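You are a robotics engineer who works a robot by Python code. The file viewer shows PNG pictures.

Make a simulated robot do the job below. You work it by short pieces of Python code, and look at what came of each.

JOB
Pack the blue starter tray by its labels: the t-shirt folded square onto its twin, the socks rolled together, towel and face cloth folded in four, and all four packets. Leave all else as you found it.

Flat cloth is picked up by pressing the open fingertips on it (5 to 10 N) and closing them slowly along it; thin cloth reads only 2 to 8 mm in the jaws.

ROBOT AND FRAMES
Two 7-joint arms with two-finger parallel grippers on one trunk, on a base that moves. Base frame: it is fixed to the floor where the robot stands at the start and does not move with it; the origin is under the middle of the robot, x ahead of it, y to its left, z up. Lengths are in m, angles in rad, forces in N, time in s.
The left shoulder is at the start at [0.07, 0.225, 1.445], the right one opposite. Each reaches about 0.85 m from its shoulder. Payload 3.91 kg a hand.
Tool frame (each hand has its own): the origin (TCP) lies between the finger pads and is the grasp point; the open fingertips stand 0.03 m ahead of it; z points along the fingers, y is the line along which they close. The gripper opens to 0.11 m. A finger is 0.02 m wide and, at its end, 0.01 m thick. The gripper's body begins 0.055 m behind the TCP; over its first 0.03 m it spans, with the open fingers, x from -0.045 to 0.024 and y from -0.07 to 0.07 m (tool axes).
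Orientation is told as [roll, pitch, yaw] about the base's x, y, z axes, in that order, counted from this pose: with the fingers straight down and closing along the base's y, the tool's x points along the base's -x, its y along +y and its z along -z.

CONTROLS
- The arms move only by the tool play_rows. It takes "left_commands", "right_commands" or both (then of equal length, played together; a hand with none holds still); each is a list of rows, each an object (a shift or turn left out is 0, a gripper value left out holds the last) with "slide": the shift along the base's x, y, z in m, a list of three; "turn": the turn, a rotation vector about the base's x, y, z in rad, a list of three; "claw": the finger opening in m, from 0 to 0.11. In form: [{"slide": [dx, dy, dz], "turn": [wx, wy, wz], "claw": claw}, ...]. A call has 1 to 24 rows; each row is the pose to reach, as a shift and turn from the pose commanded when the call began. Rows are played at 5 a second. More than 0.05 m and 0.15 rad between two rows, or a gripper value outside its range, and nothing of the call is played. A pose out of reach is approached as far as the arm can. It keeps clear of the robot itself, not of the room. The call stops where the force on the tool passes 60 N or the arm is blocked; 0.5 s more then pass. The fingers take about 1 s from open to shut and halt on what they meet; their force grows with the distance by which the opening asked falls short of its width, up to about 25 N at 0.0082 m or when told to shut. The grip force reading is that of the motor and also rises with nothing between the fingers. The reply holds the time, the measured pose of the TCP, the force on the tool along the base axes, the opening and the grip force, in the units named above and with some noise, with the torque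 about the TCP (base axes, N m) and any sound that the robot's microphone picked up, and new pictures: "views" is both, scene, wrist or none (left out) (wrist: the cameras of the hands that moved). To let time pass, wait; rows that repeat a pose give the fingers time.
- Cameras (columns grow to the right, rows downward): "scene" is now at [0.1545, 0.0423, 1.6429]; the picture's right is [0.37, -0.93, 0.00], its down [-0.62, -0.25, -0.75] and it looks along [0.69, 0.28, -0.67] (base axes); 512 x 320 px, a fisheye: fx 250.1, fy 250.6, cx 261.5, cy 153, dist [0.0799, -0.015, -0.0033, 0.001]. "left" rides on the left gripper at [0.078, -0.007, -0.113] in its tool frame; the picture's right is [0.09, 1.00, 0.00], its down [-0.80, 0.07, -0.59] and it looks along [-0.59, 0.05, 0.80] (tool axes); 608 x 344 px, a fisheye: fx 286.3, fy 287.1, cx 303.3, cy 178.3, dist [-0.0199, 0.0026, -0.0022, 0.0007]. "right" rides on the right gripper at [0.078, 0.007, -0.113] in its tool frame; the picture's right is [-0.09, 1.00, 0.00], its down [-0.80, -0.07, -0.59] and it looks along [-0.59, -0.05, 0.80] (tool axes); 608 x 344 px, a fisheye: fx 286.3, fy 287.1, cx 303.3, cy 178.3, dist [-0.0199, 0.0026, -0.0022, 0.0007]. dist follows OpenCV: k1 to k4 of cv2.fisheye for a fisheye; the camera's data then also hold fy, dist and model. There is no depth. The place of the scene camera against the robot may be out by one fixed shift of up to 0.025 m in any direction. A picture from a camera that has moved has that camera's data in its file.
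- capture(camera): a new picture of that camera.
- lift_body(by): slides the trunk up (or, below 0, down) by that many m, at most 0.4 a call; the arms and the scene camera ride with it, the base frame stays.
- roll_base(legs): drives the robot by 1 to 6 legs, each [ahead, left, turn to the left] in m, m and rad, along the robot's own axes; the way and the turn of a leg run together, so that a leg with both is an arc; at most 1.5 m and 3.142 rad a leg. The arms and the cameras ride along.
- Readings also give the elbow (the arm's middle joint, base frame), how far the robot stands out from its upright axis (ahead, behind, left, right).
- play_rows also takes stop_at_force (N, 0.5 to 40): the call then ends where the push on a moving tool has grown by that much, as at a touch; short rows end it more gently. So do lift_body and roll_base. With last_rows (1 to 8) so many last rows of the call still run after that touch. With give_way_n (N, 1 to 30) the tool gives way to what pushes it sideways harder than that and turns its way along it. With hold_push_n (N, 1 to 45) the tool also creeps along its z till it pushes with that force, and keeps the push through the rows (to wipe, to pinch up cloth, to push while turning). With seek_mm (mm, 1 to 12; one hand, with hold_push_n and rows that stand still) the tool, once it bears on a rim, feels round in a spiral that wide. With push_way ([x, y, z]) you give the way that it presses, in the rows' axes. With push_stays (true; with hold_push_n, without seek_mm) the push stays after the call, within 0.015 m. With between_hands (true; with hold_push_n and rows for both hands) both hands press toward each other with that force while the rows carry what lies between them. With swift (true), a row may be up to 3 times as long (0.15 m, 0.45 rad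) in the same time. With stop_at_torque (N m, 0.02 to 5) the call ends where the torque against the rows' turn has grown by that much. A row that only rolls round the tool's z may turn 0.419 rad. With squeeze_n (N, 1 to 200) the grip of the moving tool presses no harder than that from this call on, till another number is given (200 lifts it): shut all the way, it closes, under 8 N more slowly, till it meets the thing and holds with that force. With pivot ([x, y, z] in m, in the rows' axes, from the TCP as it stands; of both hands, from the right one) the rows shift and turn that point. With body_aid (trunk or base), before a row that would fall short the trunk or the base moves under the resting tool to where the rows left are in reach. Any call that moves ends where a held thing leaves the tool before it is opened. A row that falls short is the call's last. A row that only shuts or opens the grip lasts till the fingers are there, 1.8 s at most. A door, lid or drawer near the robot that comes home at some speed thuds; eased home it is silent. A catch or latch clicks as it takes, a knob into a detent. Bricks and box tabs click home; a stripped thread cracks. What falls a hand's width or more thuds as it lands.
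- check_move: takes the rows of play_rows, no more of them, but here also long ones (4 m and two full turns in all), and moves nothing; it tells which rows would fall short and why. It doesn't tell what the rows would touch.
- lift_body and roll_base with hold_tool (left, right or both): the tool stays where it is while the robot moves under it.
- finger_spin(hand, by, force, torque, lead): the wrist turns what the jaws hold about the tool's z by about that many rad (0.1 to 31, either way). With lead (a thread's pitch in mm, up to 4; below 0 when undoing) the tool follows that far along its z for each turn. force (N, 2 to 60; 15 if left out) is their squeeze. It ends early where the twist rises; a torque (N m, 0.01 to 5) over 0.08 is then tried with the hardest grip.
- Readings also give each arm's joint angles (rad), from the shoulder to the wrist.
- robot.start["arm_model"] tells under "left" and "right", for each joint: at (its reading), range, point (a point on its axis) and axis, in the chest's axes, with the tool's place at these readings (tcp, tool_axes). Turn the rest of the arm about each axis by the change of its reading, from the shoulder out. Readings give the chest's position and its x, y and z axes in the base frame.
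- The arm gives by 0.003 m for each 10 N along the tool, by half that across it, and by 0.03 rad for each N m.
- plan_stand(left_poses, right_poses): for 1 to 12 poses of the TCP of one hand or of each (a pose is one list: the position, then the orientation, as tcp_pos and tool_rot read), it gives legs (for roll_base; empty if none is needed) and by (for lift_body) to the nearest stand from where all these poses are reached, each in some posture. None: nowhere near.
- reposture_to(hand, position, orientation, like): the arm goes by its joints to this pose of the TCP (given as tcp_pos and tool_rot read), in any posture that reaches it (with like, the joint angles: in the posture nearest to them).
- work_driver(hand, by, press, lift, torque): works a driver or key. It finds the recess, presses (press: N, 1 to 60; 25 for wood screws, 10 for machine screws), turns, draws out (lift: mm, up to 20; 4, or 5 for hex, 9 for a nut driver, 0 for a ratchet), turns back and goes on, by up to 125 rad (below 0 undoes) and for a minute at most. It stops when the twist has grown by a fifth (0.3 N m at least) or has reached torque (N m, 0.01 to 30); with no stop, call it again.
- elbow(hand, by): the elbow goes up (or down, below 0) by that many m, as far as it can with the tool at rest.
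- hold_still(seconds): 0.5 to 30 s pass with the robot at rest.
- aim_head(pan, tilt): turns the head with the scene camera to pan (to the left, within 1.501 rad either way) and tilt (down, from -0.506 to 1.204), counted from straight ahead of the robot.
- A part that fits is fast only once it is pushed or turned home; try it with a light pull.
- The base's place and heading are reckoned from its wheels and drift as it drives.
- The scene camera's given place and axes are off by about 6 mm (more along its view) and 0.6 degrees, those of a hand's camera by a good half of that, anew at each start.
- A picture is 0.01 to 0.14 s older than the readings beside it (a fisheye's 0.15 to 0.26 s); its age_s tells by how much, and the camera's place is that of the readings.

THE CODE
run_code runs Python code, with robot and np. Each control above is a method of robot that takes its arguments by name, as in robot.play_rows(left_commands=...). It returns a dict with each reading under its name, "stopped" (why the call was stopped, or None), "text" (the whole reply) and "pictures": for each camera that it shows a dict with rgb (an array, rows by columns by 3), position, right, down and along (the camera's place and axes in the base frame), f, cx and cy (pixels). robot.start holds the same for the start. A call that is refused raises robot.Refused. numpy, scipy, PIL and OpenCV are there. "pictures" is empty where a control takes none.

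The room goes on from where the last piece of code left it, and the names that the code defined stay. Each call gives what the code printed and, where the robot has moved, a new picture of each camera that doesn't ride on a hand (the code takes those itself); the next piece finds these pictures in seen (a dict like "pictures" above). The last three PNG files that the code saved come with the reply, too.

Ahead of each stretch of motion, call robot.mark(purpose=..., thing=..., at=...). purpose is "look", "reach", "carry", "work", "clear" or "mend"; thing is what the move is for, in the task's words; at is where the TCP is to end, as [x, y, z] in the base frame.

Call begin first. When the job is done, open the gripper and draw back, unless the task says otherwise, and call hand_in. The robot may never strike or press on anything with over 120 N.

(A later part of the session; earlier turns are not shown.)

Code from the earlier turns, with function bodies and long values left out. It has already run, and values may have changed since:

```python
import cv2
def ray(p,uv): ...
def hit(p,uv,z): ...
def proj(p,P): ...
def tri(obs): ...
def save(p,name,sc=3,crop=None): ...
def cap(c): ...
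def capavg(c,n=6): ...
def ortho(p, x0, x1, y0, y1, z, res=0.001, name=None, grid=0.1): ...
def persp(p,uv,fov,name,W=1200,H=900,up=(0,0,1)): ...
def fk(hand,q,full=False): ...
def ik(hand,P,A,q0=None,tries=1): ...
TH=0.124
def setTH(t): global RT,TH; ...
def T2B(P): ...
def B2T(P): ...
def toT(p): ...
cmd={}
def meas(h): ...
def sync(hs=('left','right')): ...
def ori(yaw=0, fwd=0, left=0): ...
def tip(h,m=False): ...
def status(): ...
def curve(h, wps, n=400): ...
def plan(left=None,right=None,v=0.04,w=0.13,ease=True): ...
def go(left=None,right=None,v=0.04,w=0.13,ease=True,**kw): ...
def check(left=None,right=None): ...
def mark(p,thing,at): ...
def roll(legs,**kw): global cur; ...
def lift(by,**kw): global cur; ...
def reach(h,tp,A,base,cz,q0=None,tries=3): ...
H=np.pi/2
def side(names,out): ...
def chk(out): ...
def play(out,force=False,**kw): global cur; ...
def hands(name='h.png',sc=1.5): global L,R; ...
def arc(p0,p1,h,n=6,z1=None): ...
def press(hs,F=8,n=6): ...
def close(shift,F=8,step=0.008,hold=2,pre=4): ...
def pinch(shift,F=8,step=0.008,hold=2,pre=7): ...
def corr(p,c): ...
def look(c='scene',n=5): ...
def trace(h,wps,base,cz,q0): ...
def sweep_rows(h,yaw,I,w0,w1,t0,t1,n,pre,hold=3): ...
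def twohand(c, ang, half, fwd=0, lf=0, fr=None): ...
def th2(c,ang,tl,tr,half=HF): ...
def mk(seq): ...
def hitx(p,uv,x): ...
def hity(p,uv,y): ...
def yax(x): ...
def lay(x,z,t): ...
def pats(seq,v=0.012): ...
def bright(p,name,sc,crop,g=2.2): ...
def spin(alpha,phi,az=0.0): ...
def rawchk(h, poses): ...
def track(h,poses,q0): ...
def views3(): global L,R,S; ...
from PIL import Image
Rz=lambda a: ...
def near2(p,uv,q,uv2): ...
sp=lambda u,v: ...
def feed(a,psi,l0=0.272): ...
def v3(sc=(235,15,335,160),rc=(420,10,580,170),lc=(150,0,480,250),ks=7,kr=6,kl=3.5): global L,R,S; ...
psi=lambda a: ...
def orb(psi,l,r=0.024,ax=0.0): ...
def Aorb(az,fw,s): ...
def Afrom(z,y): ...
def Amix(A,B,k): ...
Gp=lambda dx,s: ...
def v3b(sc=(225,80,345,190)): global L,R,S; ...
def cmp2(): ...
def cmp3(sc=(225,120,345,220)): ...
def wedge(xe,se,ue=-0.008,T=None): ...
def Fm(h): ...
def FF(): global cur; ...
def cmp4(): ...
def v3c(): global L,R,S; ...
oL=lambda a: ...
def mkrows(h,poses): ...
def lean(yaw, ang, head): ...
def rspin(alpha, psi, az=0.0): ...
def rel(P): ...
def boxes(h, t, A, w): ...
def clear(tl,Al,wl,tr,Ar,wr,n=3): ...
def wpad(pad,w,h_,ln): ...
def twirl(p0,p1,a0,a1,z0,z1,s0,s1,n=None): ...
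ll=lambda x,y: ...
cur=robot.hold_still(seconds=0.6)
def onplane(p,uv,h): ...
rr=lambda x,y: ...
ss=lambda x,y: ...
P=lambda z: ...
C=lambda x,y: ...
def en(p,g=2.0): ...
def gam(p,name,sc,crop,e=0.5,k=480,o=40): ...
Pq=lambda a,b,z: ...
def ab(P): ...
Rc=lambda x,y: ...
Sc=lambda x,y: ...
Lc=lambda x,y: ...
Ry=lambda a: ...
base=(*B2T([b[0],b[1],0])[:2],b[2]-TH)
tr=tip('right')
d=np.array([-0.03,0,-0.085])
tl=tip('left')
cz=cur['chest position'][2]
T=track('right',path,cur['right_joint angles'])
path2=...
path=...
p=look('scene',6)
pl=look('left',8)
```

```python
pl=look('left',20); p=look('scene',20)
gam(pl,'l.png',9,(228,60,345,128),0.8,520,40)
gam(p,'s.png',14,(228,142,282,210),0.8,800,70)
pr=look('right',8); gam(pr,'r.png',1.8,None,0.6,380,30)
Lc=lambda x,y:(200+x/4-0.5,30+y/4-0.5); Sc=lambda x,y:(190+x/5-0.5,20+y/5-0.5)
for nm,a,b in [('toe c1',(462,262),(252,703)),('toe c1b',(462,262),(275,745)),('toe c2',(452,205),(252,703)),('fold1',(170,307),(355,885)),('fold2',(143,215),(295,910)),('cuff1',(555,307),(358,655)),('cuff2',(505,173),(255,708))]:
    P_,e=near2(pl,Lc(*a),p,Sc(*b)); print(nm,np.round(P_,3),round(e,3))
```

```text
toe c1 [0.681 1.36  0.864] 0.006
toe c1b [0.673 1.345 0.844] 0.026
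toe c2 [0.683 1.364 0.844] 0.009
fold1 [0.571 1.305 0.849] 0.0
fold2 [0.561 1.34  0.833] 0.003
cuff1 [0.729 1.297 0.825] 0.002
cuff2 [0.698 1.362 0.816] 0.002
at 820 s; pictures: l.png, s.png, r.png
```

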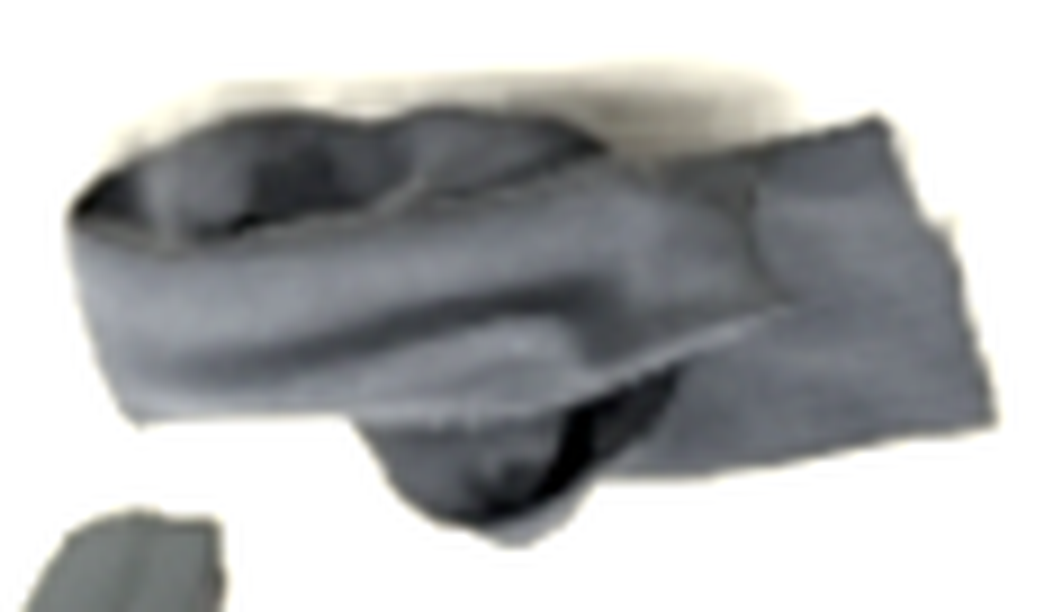

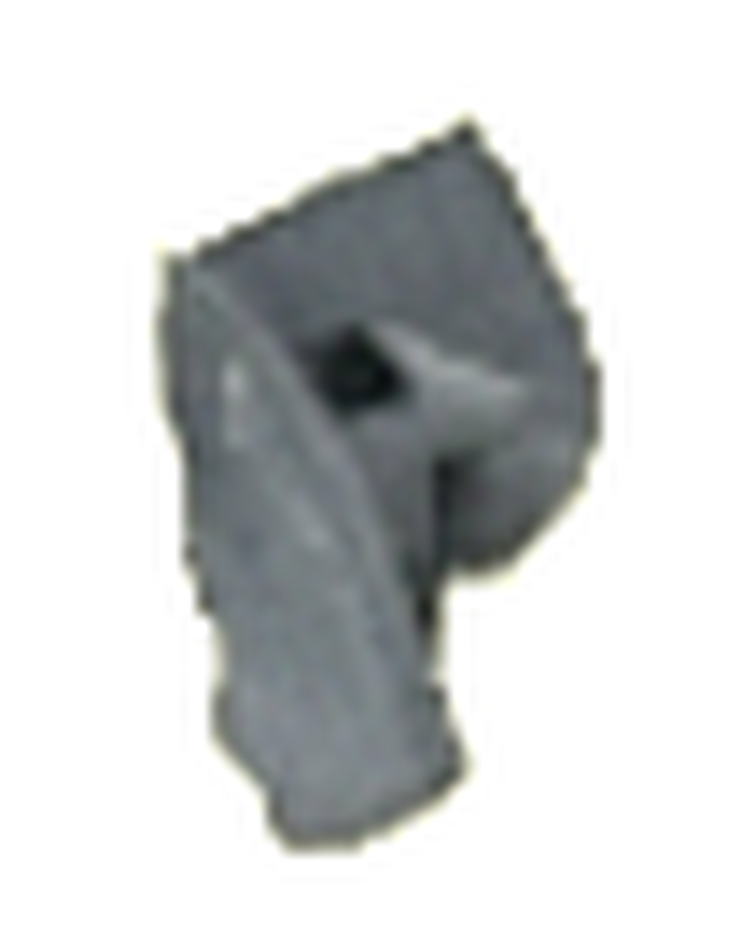

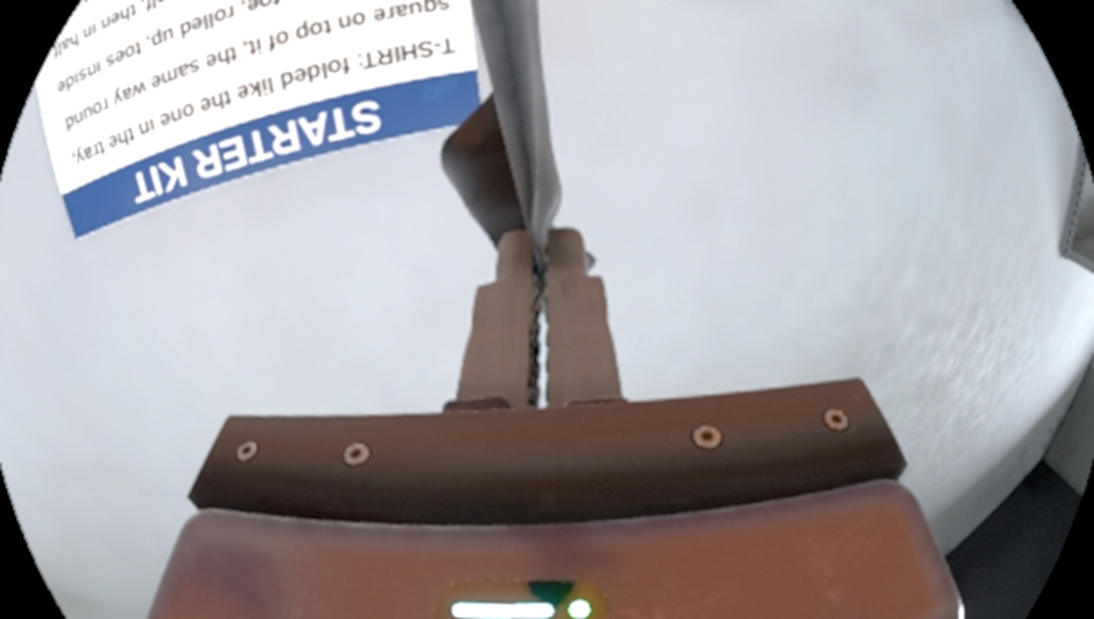

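```python
AB=ori(-2.8,0.15,-0.1)
for r in track('left',[((0.66,1.45,0.99),ori(-2.1,0.05,-0.3)),((0.662,1.36,0.90),AB),((0.668,1.356,0.842),AB),((0.68,1.36,1.0),ori(-2.8,0.5,0)),((0.72,1.40,1.24),ori(-3.0,1.2,0))],cur['left_joint angles']): print(np.round(r[0],2),round(r[1],4),np.round(r[2],2))
mark('mend','socks',(0.668,1.356,0.842))
go(left=[((0.66,1.44,0.985),ori(-2.15,0.05,-0.3),0.04),((0.660,1.361,0.895),AB,0.032)],v=0.035)
status()
pl2=look('left',12); gam(pl2,'l.png',4,(190,30,420,220),0.8,520,40)
```

```text
[ 1.4   1.03 -1.62  2.03 -1.15 -0.05  0.47] 0.0 [0.49 1.77 1.31]
[ 1.36  0.53 -1.85  1.83 -1.09 -0.38  0.03] 0.0 [0.58 1.66 1.28]
[ 1.27  0.47 -1.91  1.67 -0.95 -0.41 -0.08] 0.0 [0.58 1.64 1.25]
[ 1.57  0.44 -1.85  2.08 -1.38 -0.63  0.45] 0.0 [0.59 1.63 1.34]
[ 2.49  0.2  -2.13  2.48 -1.44 -0.63  0.91] 0.001 [0.5  1.57 1.57]
left tip [0.6594 1.3589 0.8955] z [ 0.15 -0.1  -0.98] y [ 0.33 -0.93  0.15] w 0.032 gf 0.0 F [-3.   2.2  1. ] elb [0.58 1.66 1.28] q [ 1.35  0.54 -1.85  1.84 -1.09 -0.4   0.04]
right tip [0.779  1.1389 1.2499] z [ 0.96  0.27 -0.1 ] y [-0.27  0.96  0.  ] w 0.0023 gf 24.7 F [-2.1 -0.4 -1.4] elb [0.3 0.9 1.1] q [-0.04  0.65 -0.08  2.43 -0.25 -0.71  0.81]
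base [0.238 1.311] -0.033 chest z 1.3429 t 822.5 stopped None
EXTRA ["left joints allow a turn about the tool's z of: [3.316, -3.142]"]
at 822 s; pictures: scene, l.png
```

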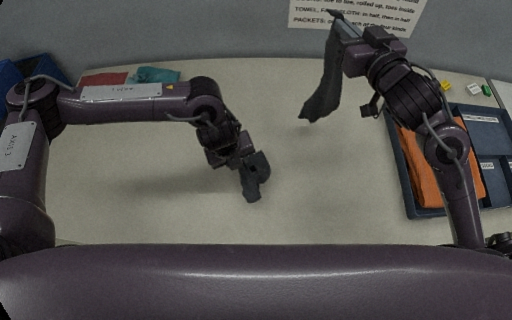

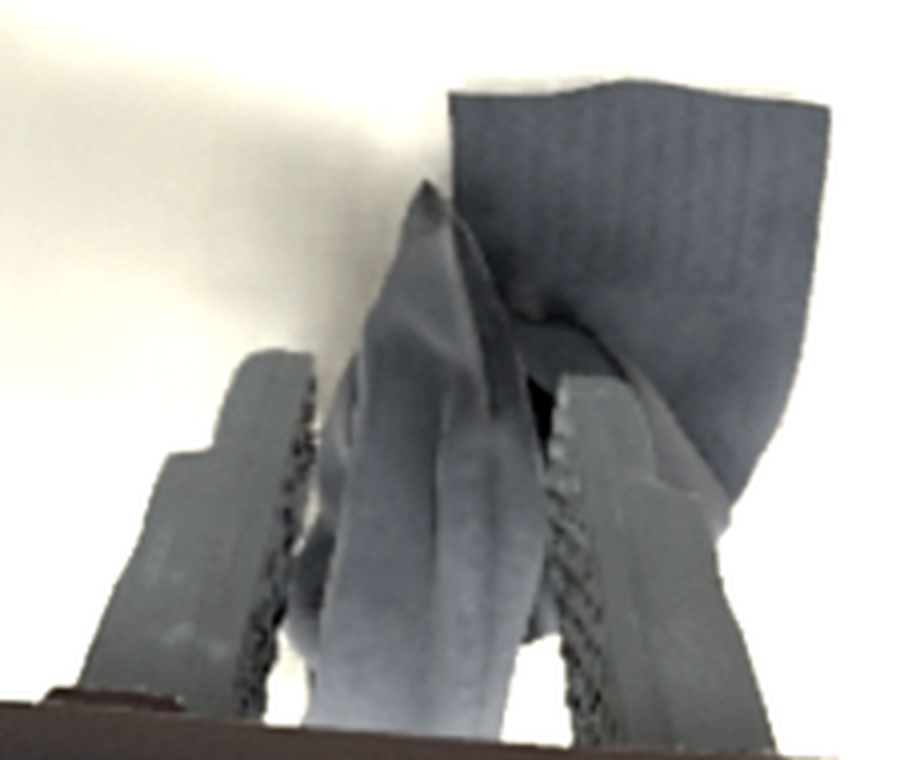

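```python
L2=lambda x,y:(190+x/4-0.5,30+y/4-0.5); L1=lambda x,y:(228+x/9-0.5,60+y/9-0.5)
for nm,a,b in [('top',(795,303),(450,212)),('bot',(755,180),(426,182)),('cuffL',(882,118),(450,93)),('cuffR',(997,422),(830,107)),('chamfer',(540,410),(490,410))]:
    P_,e=near2(pl,L1(*a),pl2,L2(*b)); print(nm,np.round(P_,3),round(e,3))
im=cv2.resize(en(pl2,1.8)['rgb'],None,fx=4,fy=4,interpolation=cv2.INTER_CUBIC)
t=np.array((0.668,1.356,0.842))
for s in (-1,1):
    pts=[t+AB@np.array([a,s*b,0]) for a,b in ((-.01,.016),(.01,.016),(.01,.026),(-.01,.026))]
    cv2.polylines(im,[((proj(pl2,np.array(pts))+0.5)*4).astype(np.int32)],True,(255,0,0),1)
Image.fromarray(im[120:880,760:1680]).save('l.png')
```

```text
top [0.685 1.367 0.869] 0.004
bot [0.682 1.366 0.838] 0.01
cuffL [0.7   1.366 0.821] 0.005
cuffR [0.733 1.293 0.821] 0.005
chamfer [0.652 1.345 0.872] 0.016
at 822 s; pictures: l.png
```

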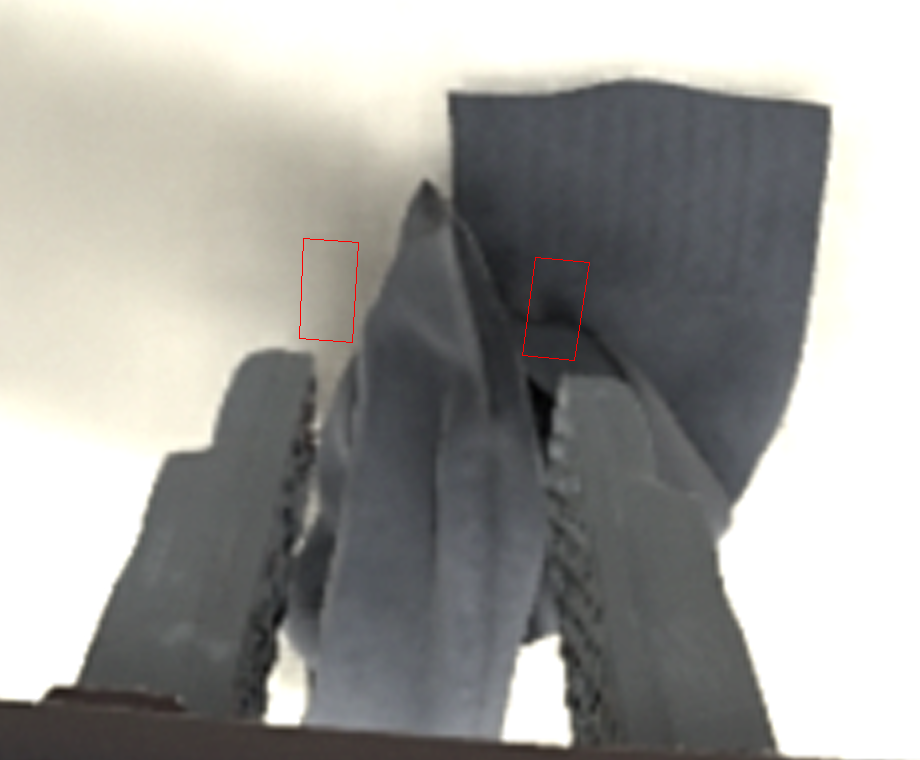

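```python
go(left=[((0.672,1.360,0.843),AB,0.03)],v=0.02)
go(left=[((0.672,1.360,0.843),AB,0.0125)],ease=False)
play({'left':[(cmd['left'][0],AB,0.0)]},force=True,squeeze_n=20)
print(cur['left_width'],cur['left_grip_force'])
for nm,path in [('a',[((0.66,1.37,0.95),ori(-2.7,0.1,-0.3)),((0.66,1.39,1.1),ori(-2.5,0.2,-0.7)),((0.70,1.40,1.24),lean(-2.3,1.2,-1.0))]),
                ('b',[((0.66,1.37,0.95),ori(-2.8,0.3,-0.2)),((0.68,1.39,1.1),lean(-2.9,0.8,-0.6)),((0.76,1.40,1.24),lean(-3.0,1.3,-0.5))])]:
    print(nm)
    for r in track('left',path,cur['left_joint angles']): print(np.round(r[0],2),round(r[1],4),np.round(r[2],2))
```

```text
0.0035 24.5
a
[ 1.41  0.77 -1.78  1.97 -0.99 -0.21  0.01] 0.0 [0.54 1.72 1.3 ]
[ 1.51  1.26 -1.6   2.26 -0.82  0.13  0.12] 0.0 [0.43 1.81 1.34]
[ 1.56  1.57 -1.55  2.41 -0.38  0.13  0.24] 0.0 [0.34 1.83 1.34]
b
[ 1.43  0.72 -1.85  2.08 -1.   -0.51  0.03] 0.0 [0.55 1.71 1.31]
[ 1.56  1.19 -1.72  2.47 -0.76 -0.58 -0.28] 0.0 [0.45 1.8  1.34]
[ 1.57  1.35 -1.69  2.46 -0.2  -0.63 -0.84] 0.0 [0.4  1.82 1.34]
at 826 s; pictures: scene
```

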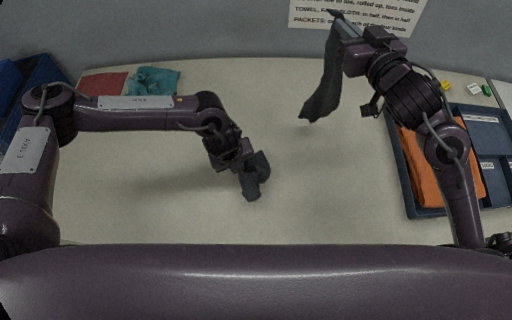

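```python
path=[((0.655,1.36,0.93),rspin(1.2,0,-1.35),0.0),((0.67,1.38,1.08),rspin(0.7,0,-1.7),0.0),((0.77,1.40,1.25),rspin(0.15,0,-1.95),0.0)]
for r in track('left',[x[:2] for x in path],cur['left_joint angles']): print(np.round(r[0],2),round(r[1],4),np.round(r[2],2))
mark('mend','socks',(0.77,1.40,1.25))
go(left=path,v=0.03)
robot.hold_still(seconds=1.0)
status()
p=look('scene',4); gam(p,'s.png',5,(170,0,390,180),0.7,650,50)
pl=look('left',6); gam(pl,'l.png',1.6,None,0.6,380,30)
pr=look('right',6); gam(pr,'r.png',1.6,None,0.6,380,30)
```

```text
[ 1.46  0.33 -1.93  1.92 -1.34 -0.58  0.3 ] 0.0 [0.6  1.6  1.31]
[ 1.91  0.33 -2.09  2.42 -1.44 -0.88  0.5 ] 0.0 [0.59 1.6  1.43]
[ 2.09  1.16 -2.41  2.45  0.31 -0.84 -1.6 ] 0.0 [0.44 1.8  1.4 ]
Traceback (most recent call last):
  File "code275", line 4, in <module>
    go(left=path,v=0.03)
    ~~^^^^^^^^^^^^^^^^^^
  File "code11", line 76, in go
    def go(left=None,right=None,v=0.04,w=0.13,ease=True,**kw): return play(plan(left,right,v,w,ease),**kw)
                                                                      ~~~~^^^^^^^^^^^^^^^^^^^^^^^^^^^^^^^^
  File "code15", line 14, in play
    if 'every row is in reach' not in t: raise RuntimeError(t)
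                                         ^^^^^^^^^^^^^^^^^^^^^
RuntimeError: left hand would fall short: row 11, 12, 13, 14, 15 (row 11: joint 4, 5 at its end (1 is at the shoulder); short by 0.018 m and 0.07 rad; another posture of the arm reaches the last pose; with body_aid the robot looks for a place from which the rows are in reach)
at 826 s; pictures: scene
```

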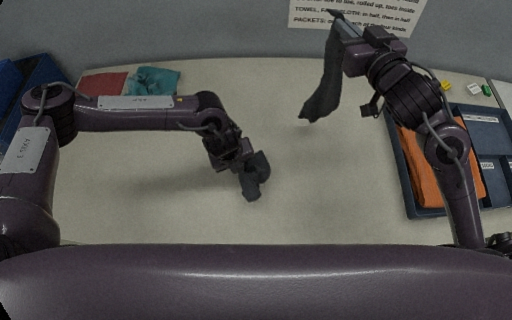

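```python
path=[((0.67,1.355,0.93),rspin(1.2,0,-1.45),0.0),((0.73,1.36,1.08),rspin(0.7,0,-1.9),0.0),((0.82,1.37,1.25),rspin(0.15,0,-2.2),0.0)]
for r in track('left',[x[:2] for x in path],cur['left_joint angles']): print(np.round(r[0],2),round(r[1],4),np.round(r[2],2))
mark('mend','socks',(0.82,1.37,1.25))
go(left=path,v=0.03)
robot.hold_still(seconds=1.0)
status()
p=look('scene',4); gam(p,'s.png',5,(170,0,390,180),0.7,650,50)
pl=look('left',6); gam(pl,'l.png',1.6,None,0.6,380,30)
pr=look('right',6); gam(pr,'r.png',1.6,None,0.6,380,30)
```

```text
[ 1.47  0.36 -1.93  1.9  -1.27 -0.58  0.12] 0.0 [0.6  1.61 1.31]
[ 1.78  0.75 -2.02  2.29 -0.79 -0.86 -0.6 ] 0.0 [0.54 1.72 1.38]
[ 1.79  1.16 -2.02  2.21  0.12 -0.43 -1.58] 0.0 [0.45 1.8  1.36]
left tip [0.8195 1.3699 1.2496] z [ 0.8  -0.58 -0.15] y [-0.59 -0.81  0.  ] w 0.0035 gf 24.4 F [-1.9  2.   0.9] elb [0.46 1.79 1.38] q [ 1.91  1.15 -2.15  2.22  0.15 -0.44 -1.56]
right tip [0.779  1.1394 1.2498] z [ 0.96  0.27 -0.1 ] y [-0.27  0.96 -0.  ] w 0.0023 gf 24.8 F [-1.  -1.6  0.8] elb [0.31 0.9  1.1 ] q [-0.04  0.66 -0.08  2.43 -0.26 -0.71  0.81]
base [0.238 1.311] -0.033 chest z 1.3431 t 830.8 stopped None
EXTRA ["left joints allow a turn about the tool's z of: [1.571, -4.712]"]
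at 834 s; pictures: scene, s.png, l.png, r.png
```

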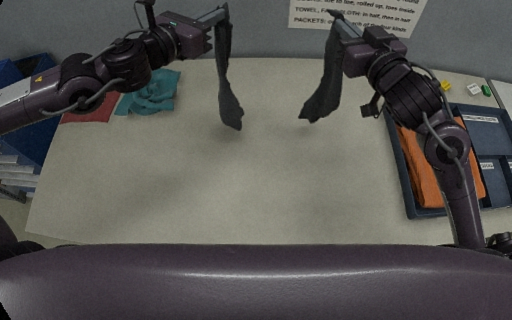

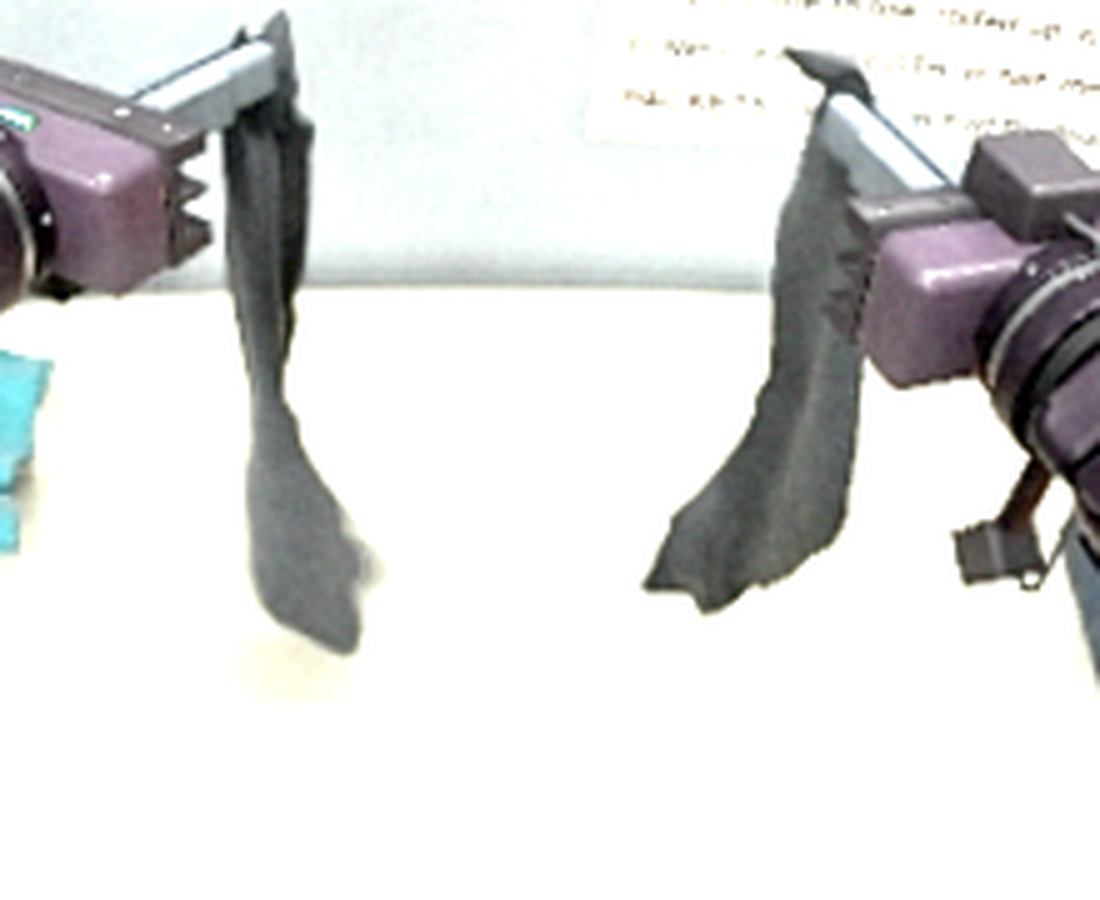

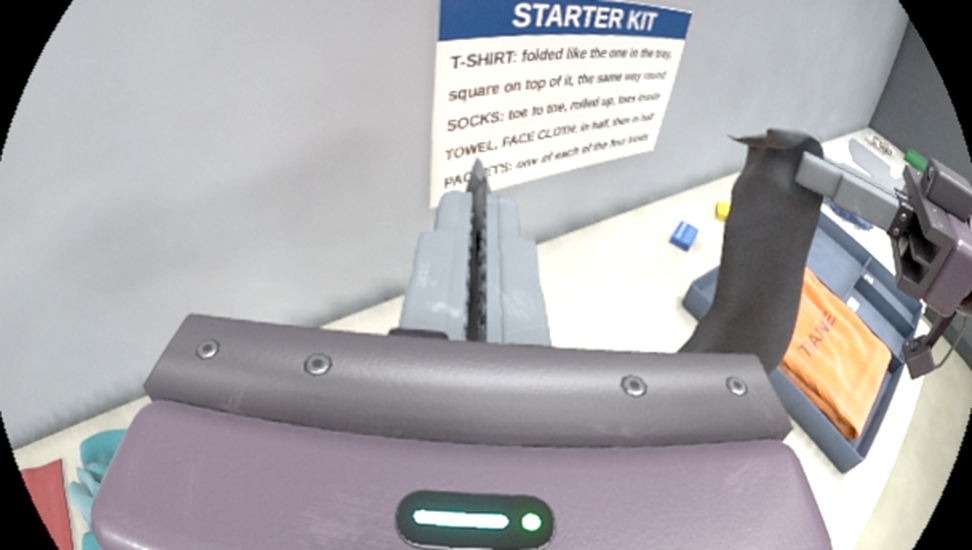

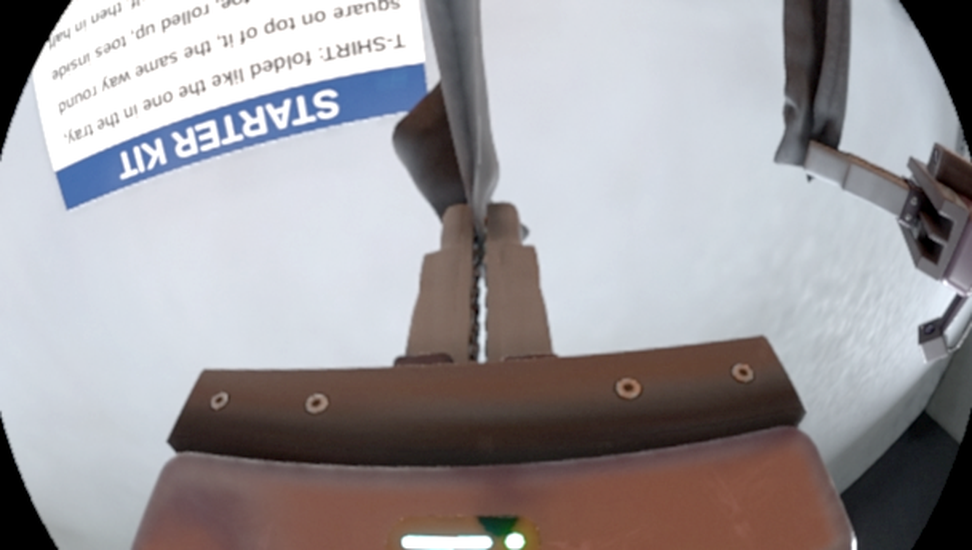

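```python
pathR=[((0.79,1.03,1.21),rspin(0.1,np.pi,-1.5),0.0),((0.785,1.12,1.13),rspin(0.15,2.8,-1.6),0.0),((0.78,1.25,1.02),rspin(0.25,2.3,-1.7),0.0),((0.78,1.35,0.92),rspin(0.35,1.9,-1.8),0.0),((0.78,1.42,0.866),rspin(0.38,1.7,-1.85),0.0)]
for r in track('right',[x[:2] for x in pathR],cur['right_joint angles']): print(np.round(r[0],2),round(r[1],4),np.round(r[2],2))
for w in (0.003,0.03):
    b=boxes('right',np.array(pathR[-1][0]),pathR[-1][1],w); print({k:round(b[k][:,2].min(),3) for k in b})
pathL=[((0.82,1.42,1.25),rspin(0.15,0,-2.1),0.0),((0.82,1.50,1.25),rspin(0.15,0,-2.0),0.0),((0.82,1.56,1.26),rspin(0.15,0,-1.9),0.0),((0.82,1.59,1.27),rspin(0.15,0,-1.9),0.0),((0.82,1.60,1.27),rspin(0.15,0,-1.9),0.0)]
for r in track('left',[x[:2] for x in pathL],cur['left_joint angles']): print(np.round(r[0],2),round(r[1],4),np.round(r[2],2))
print(chk(plan(pathL,pathR,v=0.03)))
```

```text
[-0.25  0.65  0.11  2.33 -0.12 -0.58  0.71] 0.0 [0.25 0.9  1.11]
[-0.19  0.36 -0.43  2.24  0.53 -0.56 -0.3 ] 0.0 [0.26 0.98 1.06]
[-0.07  0.02 -0.82  1.8   0.95 -0.32 -1.  ] 0.0 [0.29 1.09 1.04]
[ 0.07 -0.32 -0.88  1.15  1.11 -0.16 -1.19] 0.0 [0.33 1.19 1.06]
[ 0.7  -0.37 -2.04  0.62  0.69 -1.31  0.04] 0.0 [0.47 1.2  1.13]
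{'f1': np.float64(0.854), 'f2': np.float64(0.866), 'body': np.float64(0.83), 'wrist': np.float64(0.874), 'cam': np.float64(0.886)}
{'f1': np.float64(0.842), 'f2': np.float64(0.879), 'body': np.float64(0.83), 'wrist': np.float64(0.874), 'cam': np.float64(0.886)}
[ 1.92  1.28 -2.17  2.26  0.14 -0.45 -1.59] 0.0 [0.42 1.81 1.37]
[ 1.94  1.52 -2.16  2.27  0.07 -0.35 -1.65] 0.0 [0.36 1.83 1.35]
[ 1.97  1.67 -2.12  2.27 -0.03 -0.32 -1.65] 0.0 [0.31 1.83 1.33]
[ 1.97  1.74 -2.05  2.24 -0.11 -0.23 -1.64] 0.0 [0.29 1.83 1.32]
[ 1.97  1.76 -2.05  2.22 -0.12 -0.2  -1.65] 0.0 [0.29 1.83 1.32]
right hand would fall short: row 20, 23 (row 20: the arm would meet the robot's body; short by 0.019 m and 0.052 rad; the last pose is in reach with the trunk moved by -0.05 m; with body_aid the robot looks for a place from which the rows are in reach)
at 836 s; pictures: scene
```

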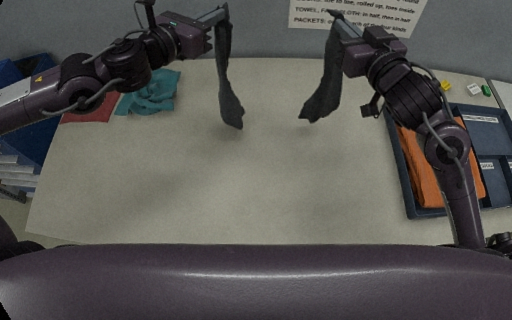

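```python
pathR=[((0.87,1.25,1.25),rspin(0.1,np.pi,-0.7),0.0),((0.91,1.30,1.19),rspin(0.1,np.pi,-0.3),0.0),((0.82,1.30,1.11),rspin(0.15,2.8,-0.2),0.0),((0.69,1.30,1.0),rspin(0.25,2.3,-0.25),0.0),((0.59,1.30,0.91),rspin(0.35,1.9,-0.35),0.0),((0.53,1.30,0.866),rspin(0.38,1.7,-0.4),0.0)]
for r in track('right',[x[:2] for x in pathR],cur['right_joint angles']): print(np.round(r[0],2),round(r[1],4),np.round(r[2],2))
AH=rspin(0.15,0,-2.5)
pathL=[((0.81,1.46,1.25),rspin(0.15,0,-2.3),0.0),((0.79,1.52,1.25),AH,0.0)]+[((0.78,1.53,1.25),AH,0.0)]*4
for r in track('left',[x[:2] for x in pathL[:3]],cur['left_joint angles']): print(np.round(r[0],2),round(r[1],4),np.round(r[2],2))
pl_=plan(pathL,pathR,v=0.03); t=chk(pl_); print(t)
if 'every row is in reach' in t:
    mark('mend','socks',(0.53,1.30,0.866)); play(pl_); status()
    p=look('scene',6); ortho(en(p,1.8),0.42,1.0,1.1,1.6,0.823,0.0007,'o.png',0.05)
    gam(p,'s.png',2,None,0.7,500,40)
    pr=look('right',6); gam(pr,'r.png',1.6,None,0.6,380,30)
```

```text
[ 0.57  0.52 -0.31  1.79 -0.79 -0.13  0.9 ] 0.0 [0.45 0.93 1.13]
[ 0.95  0.38 -0.59  1.07 -1.01  0.39  0.56] 0.0 [0.53 0.97 1.19]
[ 0.71  0.54 -0.66  1.36 -0.95  0.44  0.22] 0.0 [0.48 0.93 1.15]
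[ 0.3   0.78 -0.75  1.77 -0.63  0.31 -0.3 ] 0.0 [0.37 0.88 1.13]
[ 0.03  0.88 -0.91  1.89 -0.3   0.18 -0.84] 0.0 [0.31 0.86 1.14]
[-0.11  0.89 -1.01  1.88 -0.12  0.18 -1.15] 0.0 [0.28 0.86 1.14]
[ 1.95  1.47 -2.16  2.17  0.04 -0.   -1.66] 0.0 [0.37 1.83 1.35]
[ 1.97  1.62 -2.12  2.03 -0.09  0.47 -1.74] 0.0 [0.33 1.83 1.33]
[ 1.97  1.67 -2.1   2.04 -0.12  0.49 -1.76] 0.0 [0.31 1.83 1.33]
every row is in reach
left tip [0.7792 1.529  1.2504] z [ 0.59 -0.79 -0.15] y [-0.8 -0.6  0. ] w 0.0035 gf 24.2 F [-4.1  1.2  0.5] elb [0.31 1.83 1.33] q [ 1.94  1.68 -2.07  2.06 -0.13  0.49 -1.76]
right tip [0.5298 1.2995 0.8662] z [ 0.36  0.86 -0.37] y [-0.26 -0.29 -0.92] w 0.0023 gf 25.2 F [-3.  -0.4  1.3] elb [0.28 0.86 1.14] q [-0.14  0.89 -0.97  1.88 -0.14  0.18 -1.17]
base [0.238 1.311] -0.033 chest z 1.3431 t 846.6 stopped None
EXTRA ["left joints allow a turn about the tool's z of: [1.222, -4.712]", "right joints allow a turn about the tool's z of: [4.712, -1.92]"]
at 847 s; pictures: scene, o.png, s.png, r.png
```

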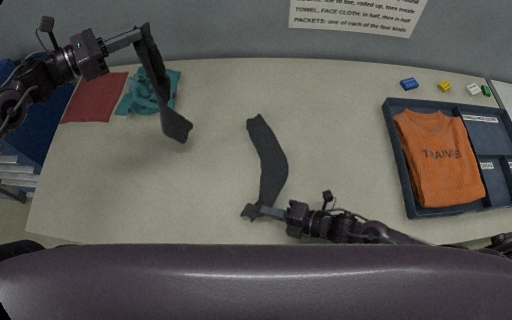

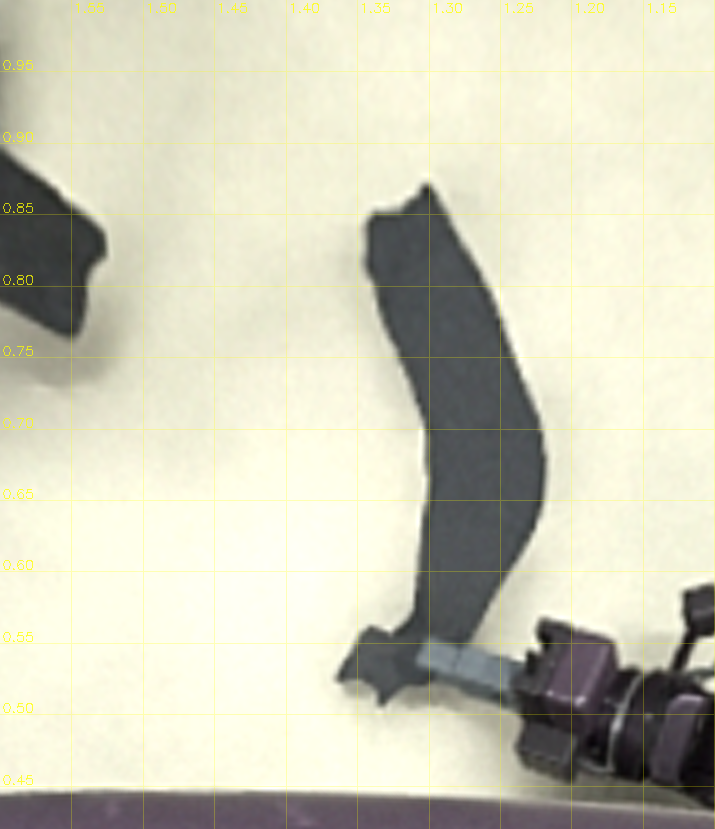

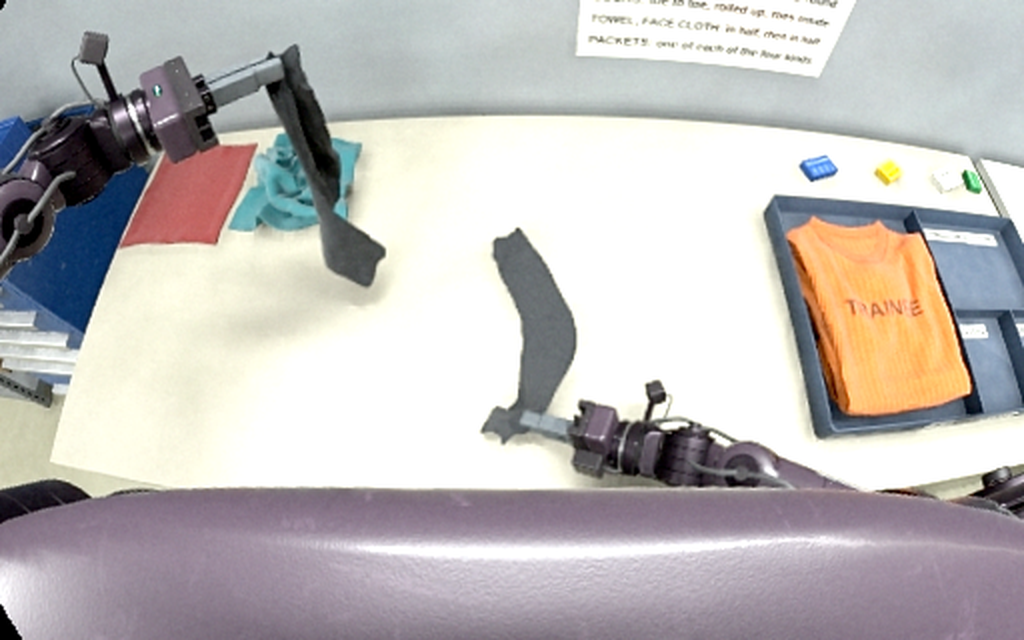

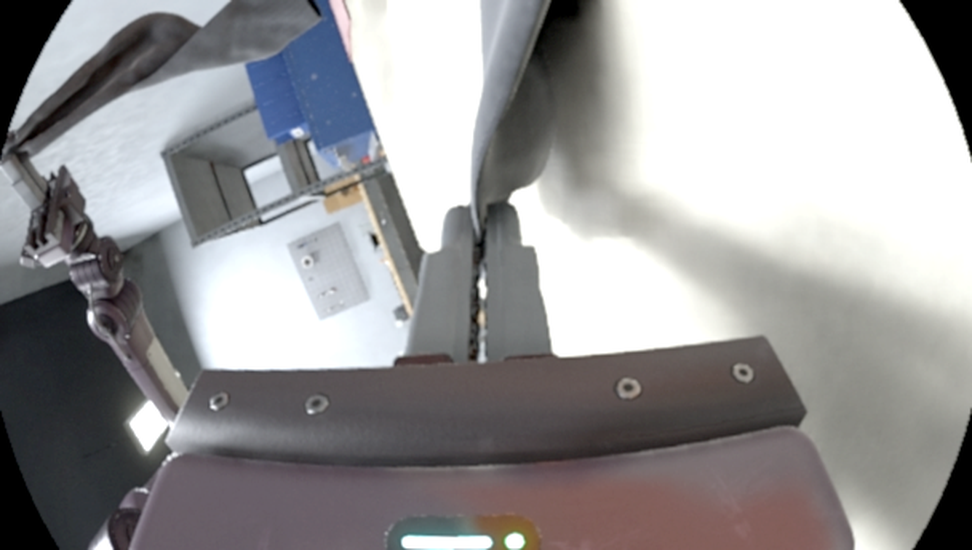

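```python
p=look('scene',16); gam(p,'s.png',7,(110,10,220,160),0.75,800,60)
pr=look('right',16); gam(pr,'r.png',5,(0,0,230,130),0.7,480,30)
pl=look('left',8); gam(pl,'l.png',1.6,None,0.6,380,30)
```

```text
at 847 s; pictures: s.png, r.png, l.png
```

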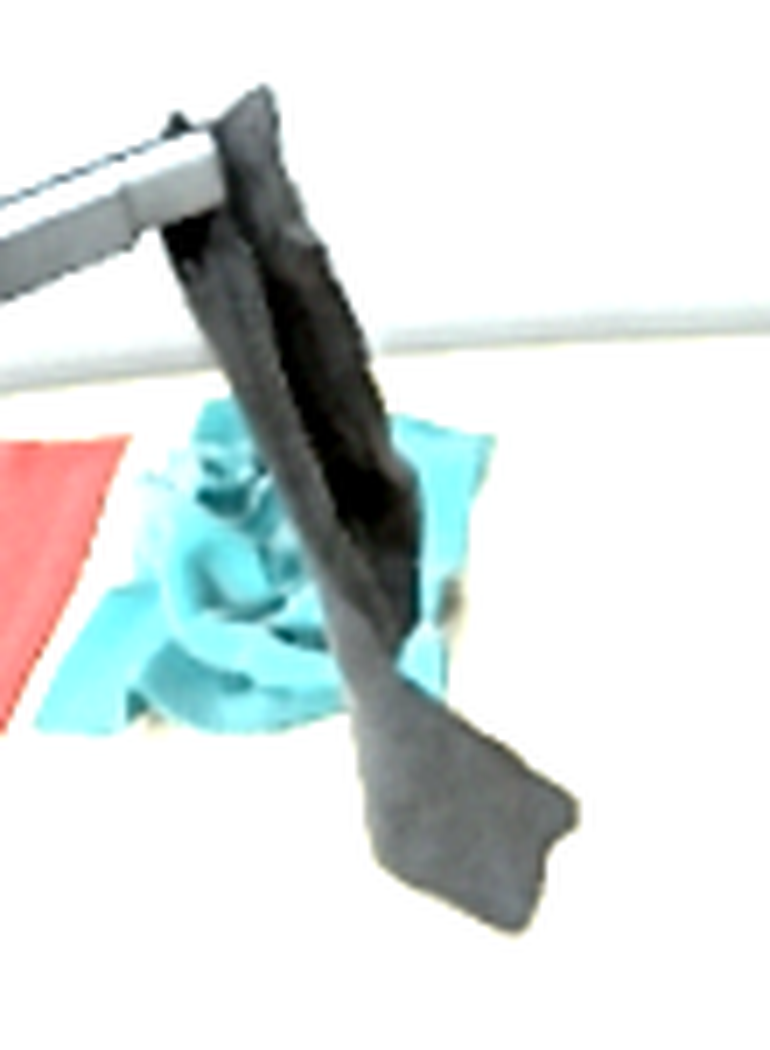

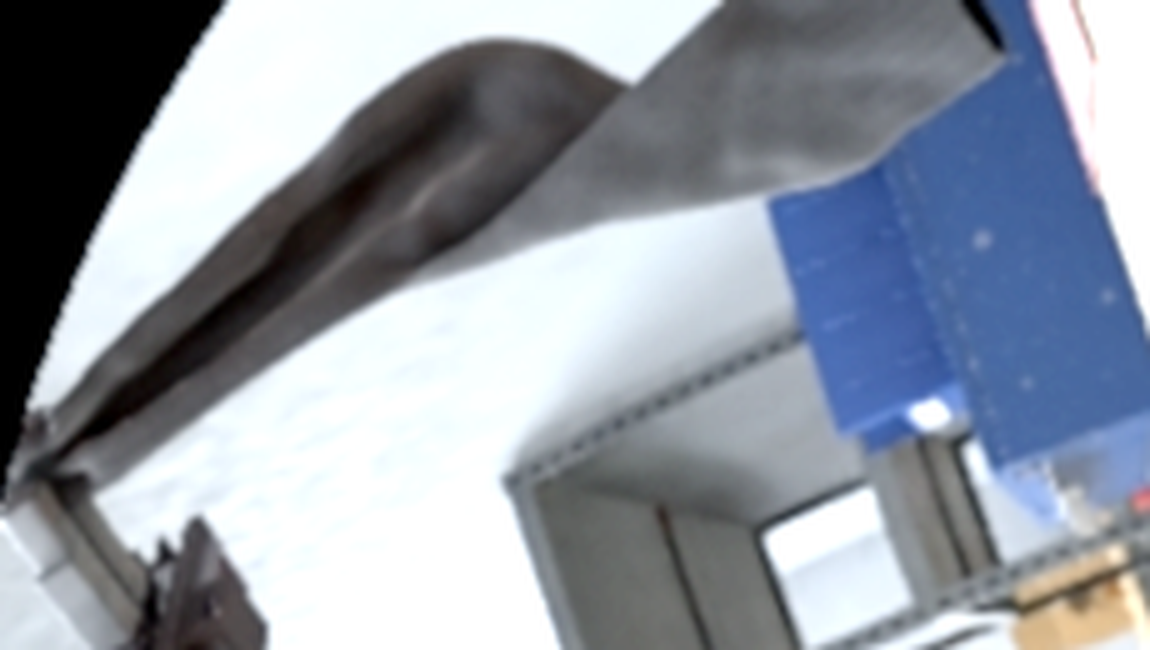

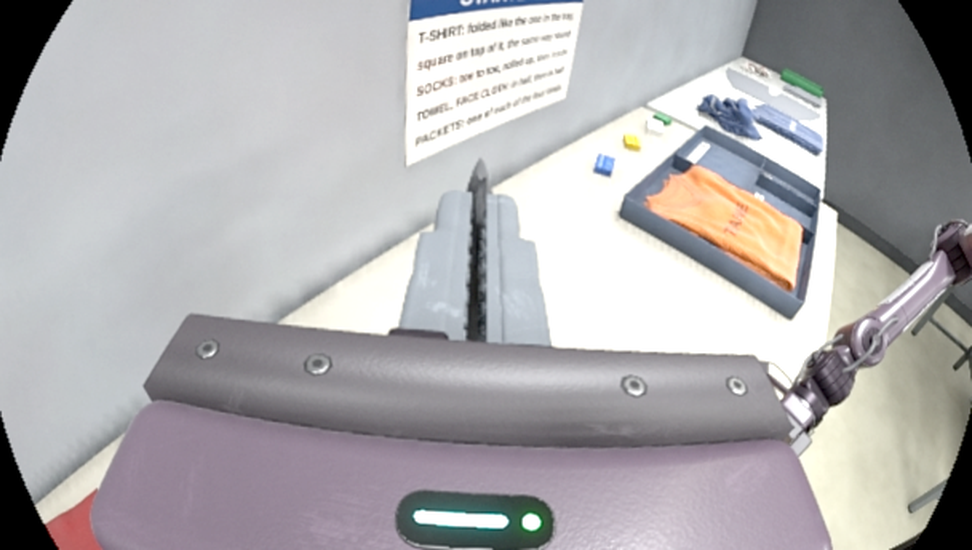

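```python
hs=lambda hd,al,ps: rspin(al,ps,np.radians(hd)-H)   # heading in degrees
base2=(0.31,1.39,-0.033); base0=base
pathR=[((0.58,1.26,0.95),hs(68,0.3,2.1),0.0),((0.66,1.18,1.10),hs(65,0.2,2.7),0.0),((0.74,1.10,1.25),hs(55,0.1,np.pi),0.0)]
for r in track('right',[x[:2] for x in pathR],cur['right_joint angles']): print(np.round(r[0],2),round(r[1],4),np.round(r[2],2))
print()
base=base2
pathL=[((0.86,1.58,1.22),hs(-85,0.2,0),0.0),((0.85,1.52,1.13),hs(-88,0.2,-0.2),0.0),((0.80,1.42,1.02),hs(-88,0.25,-0.6),0.0),((0.70,1.35,0.92),hs(-85,0.35,-1.1),0.0),((0.60,1.32,0.866),hs(-80,0.38,-1.45),0.0)]
for r in track('left',[x[:2] for x in pathL],cur['left_joint angles']): print(np.round(r[0],2),round(r[1],4),np.round(r[2],2))
print(np.round(pathL[-1][1],2))
b=boxes('left',np.array(pathL[-1][0]),pathL[-1][1],0.03); print({k:round(b[k][:,2].min(),3) for k in b})
base=base0
```

```text
[-0.12  1.05 -0.77  2.03 -0.24  0.26 -0.58] 0.0 [0.28 0.83 1.18]
[-0.16  1.39 -0.39  2.17 -0.13  0.45  0.49] 0.0 [0.29 0.79 1.28]
[-0.26  1.21  0.3   2.11 -0.47  0.47  1.2 ] 0.0 [0.28 0.8  1.24]

[ 1.81  1.25 -2.07  1.57 -0.04  1.13 -1.82] 0.0 [0.5  1.89 1.36]
[ 1.54  1.11 -2.02  1.55  0.08  1.03 -1.71] 0.0 [0.54 1.87 1.33]
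[ 1.29  0.93 -1.99  1.61  0.11  0.73 -1.48] 0.0 [0.57 1.83 1.28]
[ 1.03  0.82 -1.99  1.73  0.13  0.36 -1.19] 0.0 [0.57 1.81 1.22]
[ 0.74  0.77 -1.99  1.8   0.29  0.13 -1.04] 0.0 [0.54 1.8  1.17]
[[ 0.99 -0.05  0.16]
 [ 0.13 -0.38 -0.91]
 [ 0.11  0.92 -0.37]]
{'f1': np.float64(0.879), 'f2': np.float64(0.842), 'body': np.float64(0.828), 'wrist': np.float64(0.875), 'cam': np.float64(0.904)}
at 847 s; pictures: none, as the robot has not moved
```

```python
pathL=[((0.86,1.58,1.22),hs(-85,0.2,0),0.0),((0.85,1.52,1.13),hs(-88,0.2,0.2),0.0),((0.80,1.42,1.02),hs(-88,0.25,0.6),0.0),((0.70,1.35,0.92),hs(-85,0.35,1.1),0.0),((0.60,1.32,0.868),hs(-80,0.38,1.45),0.0)]
base=base2
for r in track('left',[x[:2] for x in pathL],cur['left_joint angles']): print(np.round(r[0],2),round(r[1],4),np.round(r[2],2))
base=base0
mark('mend','socks',(0.74,1.10,1.25))
go(right=pathR,left=[((0.78,1.525,1.25),hs(-62,0.15,0),0.0),((0.785,1.515,1.25),hs(-74,0.2,0),0.0),((0.79,1.505,1.25),hs(-85,0.2,0),0.0)],v=0.035)
roll([[0.07,0.08,0.0]])
def upd():
    global base,cz
    b=cur['robot x, y, heading']; base=(*B2T([b[0],b[1],0])[:2],b[2]-TH); cz=cur['chest position'][2]
upd(); status()
p=look('scene',3); gam(p,'s.png',2,None,0.7,500,40)
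```

```text
[ 1.81  1.25 -2.07  1.57 -0.04  1.13 -1.82] 0.0 [0.5  1.89 1.36]
[ 1.59  1.09 -2.1   1.54  0.16  1.02 -2.06] 0.0 [0.54 1.86 1.34]
[ 1.43  0.87 -2.23  1.6   0.32  0.71 -2.55] 0.0 [0.59 1.82 1.3 ]
[ 1.36  0.55 -2.54  1.62  0.62  0.32 -2.97] 0.0283 [0.64 1.75 1.27]
[ 1.46  0.22 -2.54  1.85  0.34 -0.28 -2.97] 0.1396 [0.68 1.65 1.3 ]
left tip [0.8626 1.5826 1.2498] z [ 0.08 -0.98 -0.2 ] y [-1.   -0.08  0.  ] w 0.0035 gf 24.4 F [-0.4  1.5 -1.4] elb [0.5  1.89 1.37] q [ 1.88  1.28 -2.04  1.6  -0.13  1.14 -1.82]
right tip [0.8127 1.1786 1.2497] z [ 0.57  0.81 -0.1 ] y [-0.82  0.57 -0.  ] w 0.0023 gf 24.9 F [-1.8 -0.3  0.4] elb [0.38 0.87 1.42] q [-0.01  1.86 -0.41  2.13  0.41  0.48  1.54]
base [0.312 1.388] -0.031 chest z 1.3431 t 852.8 stopped None
at 853 s; pictures: scene, s.png
```

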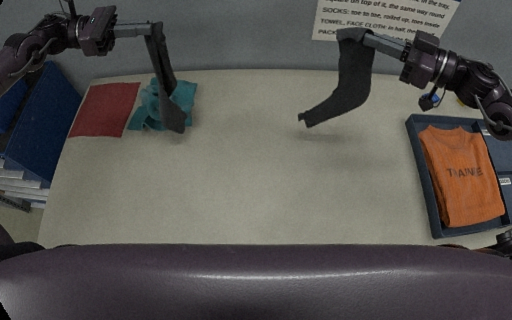

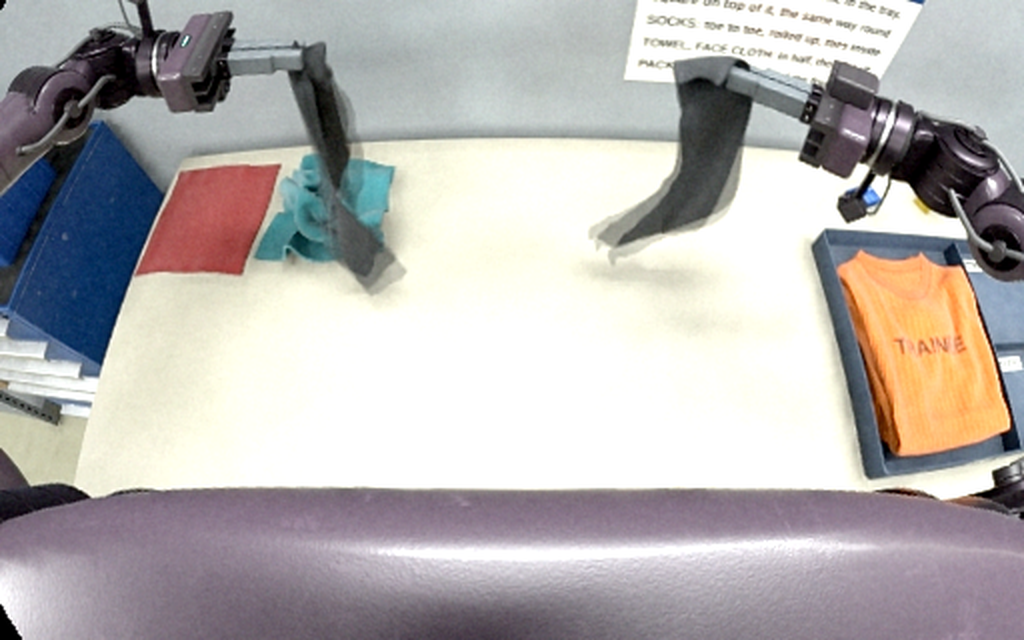

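```python
pathL=[((0.86,1.58,1.20),hs(-90,0.2,0),0.0),((0.85,1.51,1.14),hs(-92,0.2,0.1),0.0),((0.81,1.42,1.06),hs(-92,0.22,0.2),0.0),((0.73,1.35,0.98),hs(-90,0.25,0.3),0.0),((0.62,1.32,0.93),hs(-88,0.25,0.4),0.0)]
pR=[((0.82,1.17,1.25),None,0.0),((0.83,1.15,1.25),None,0.0),((0.84,1.13,1.25),None,0.0),((0.84,1.12,1.25),None,0.0),((0.84,1.12,1.25),None,0.0)]
mark('mend','socks',(0.62,1.32,0.93))
go(left=pathL,v=0.03)
status()
p=look('scene',8); ortho(en(p,1.8),0.5,1.0,1.15,1.7,0.823,0.0007,'o.png',0.05)
gam(p,'s.png',2,None,0.7,500,40)
```

```text
left tip [0.6184 1.3166 0.9305] z [ 0.03 -0.97 -0.25] y [-0.92  0.07 -0.38] w 0.0035 gf 24.7 F [-2.4  2.  -1.3] elb [0.59 1.79 1.23] q [ 1.09  0.74 -2.28  1.85  0.43  0.3  -2.72]
right tip [0.8113 1.175  1.2498] z [ 0.57  0.81 -0.1 ] y [-0.82  0.58 -0.  ] w 0.0023 gf 25.1 F [-1.7  0.2  1. ] elb [0.38 0.87 1.42] q [-0.02  1.85 -0.41  2.13  0.4   0.48  1.54]
base [0.312 1.388] -0.032 chest z 1.3435 t 857.5 stopped None
EXTRA ["left joints allow a turn about the tool's z of: [0.349, -6.283]"]
at 858 s; pictures: scene, o.png, s.png
```

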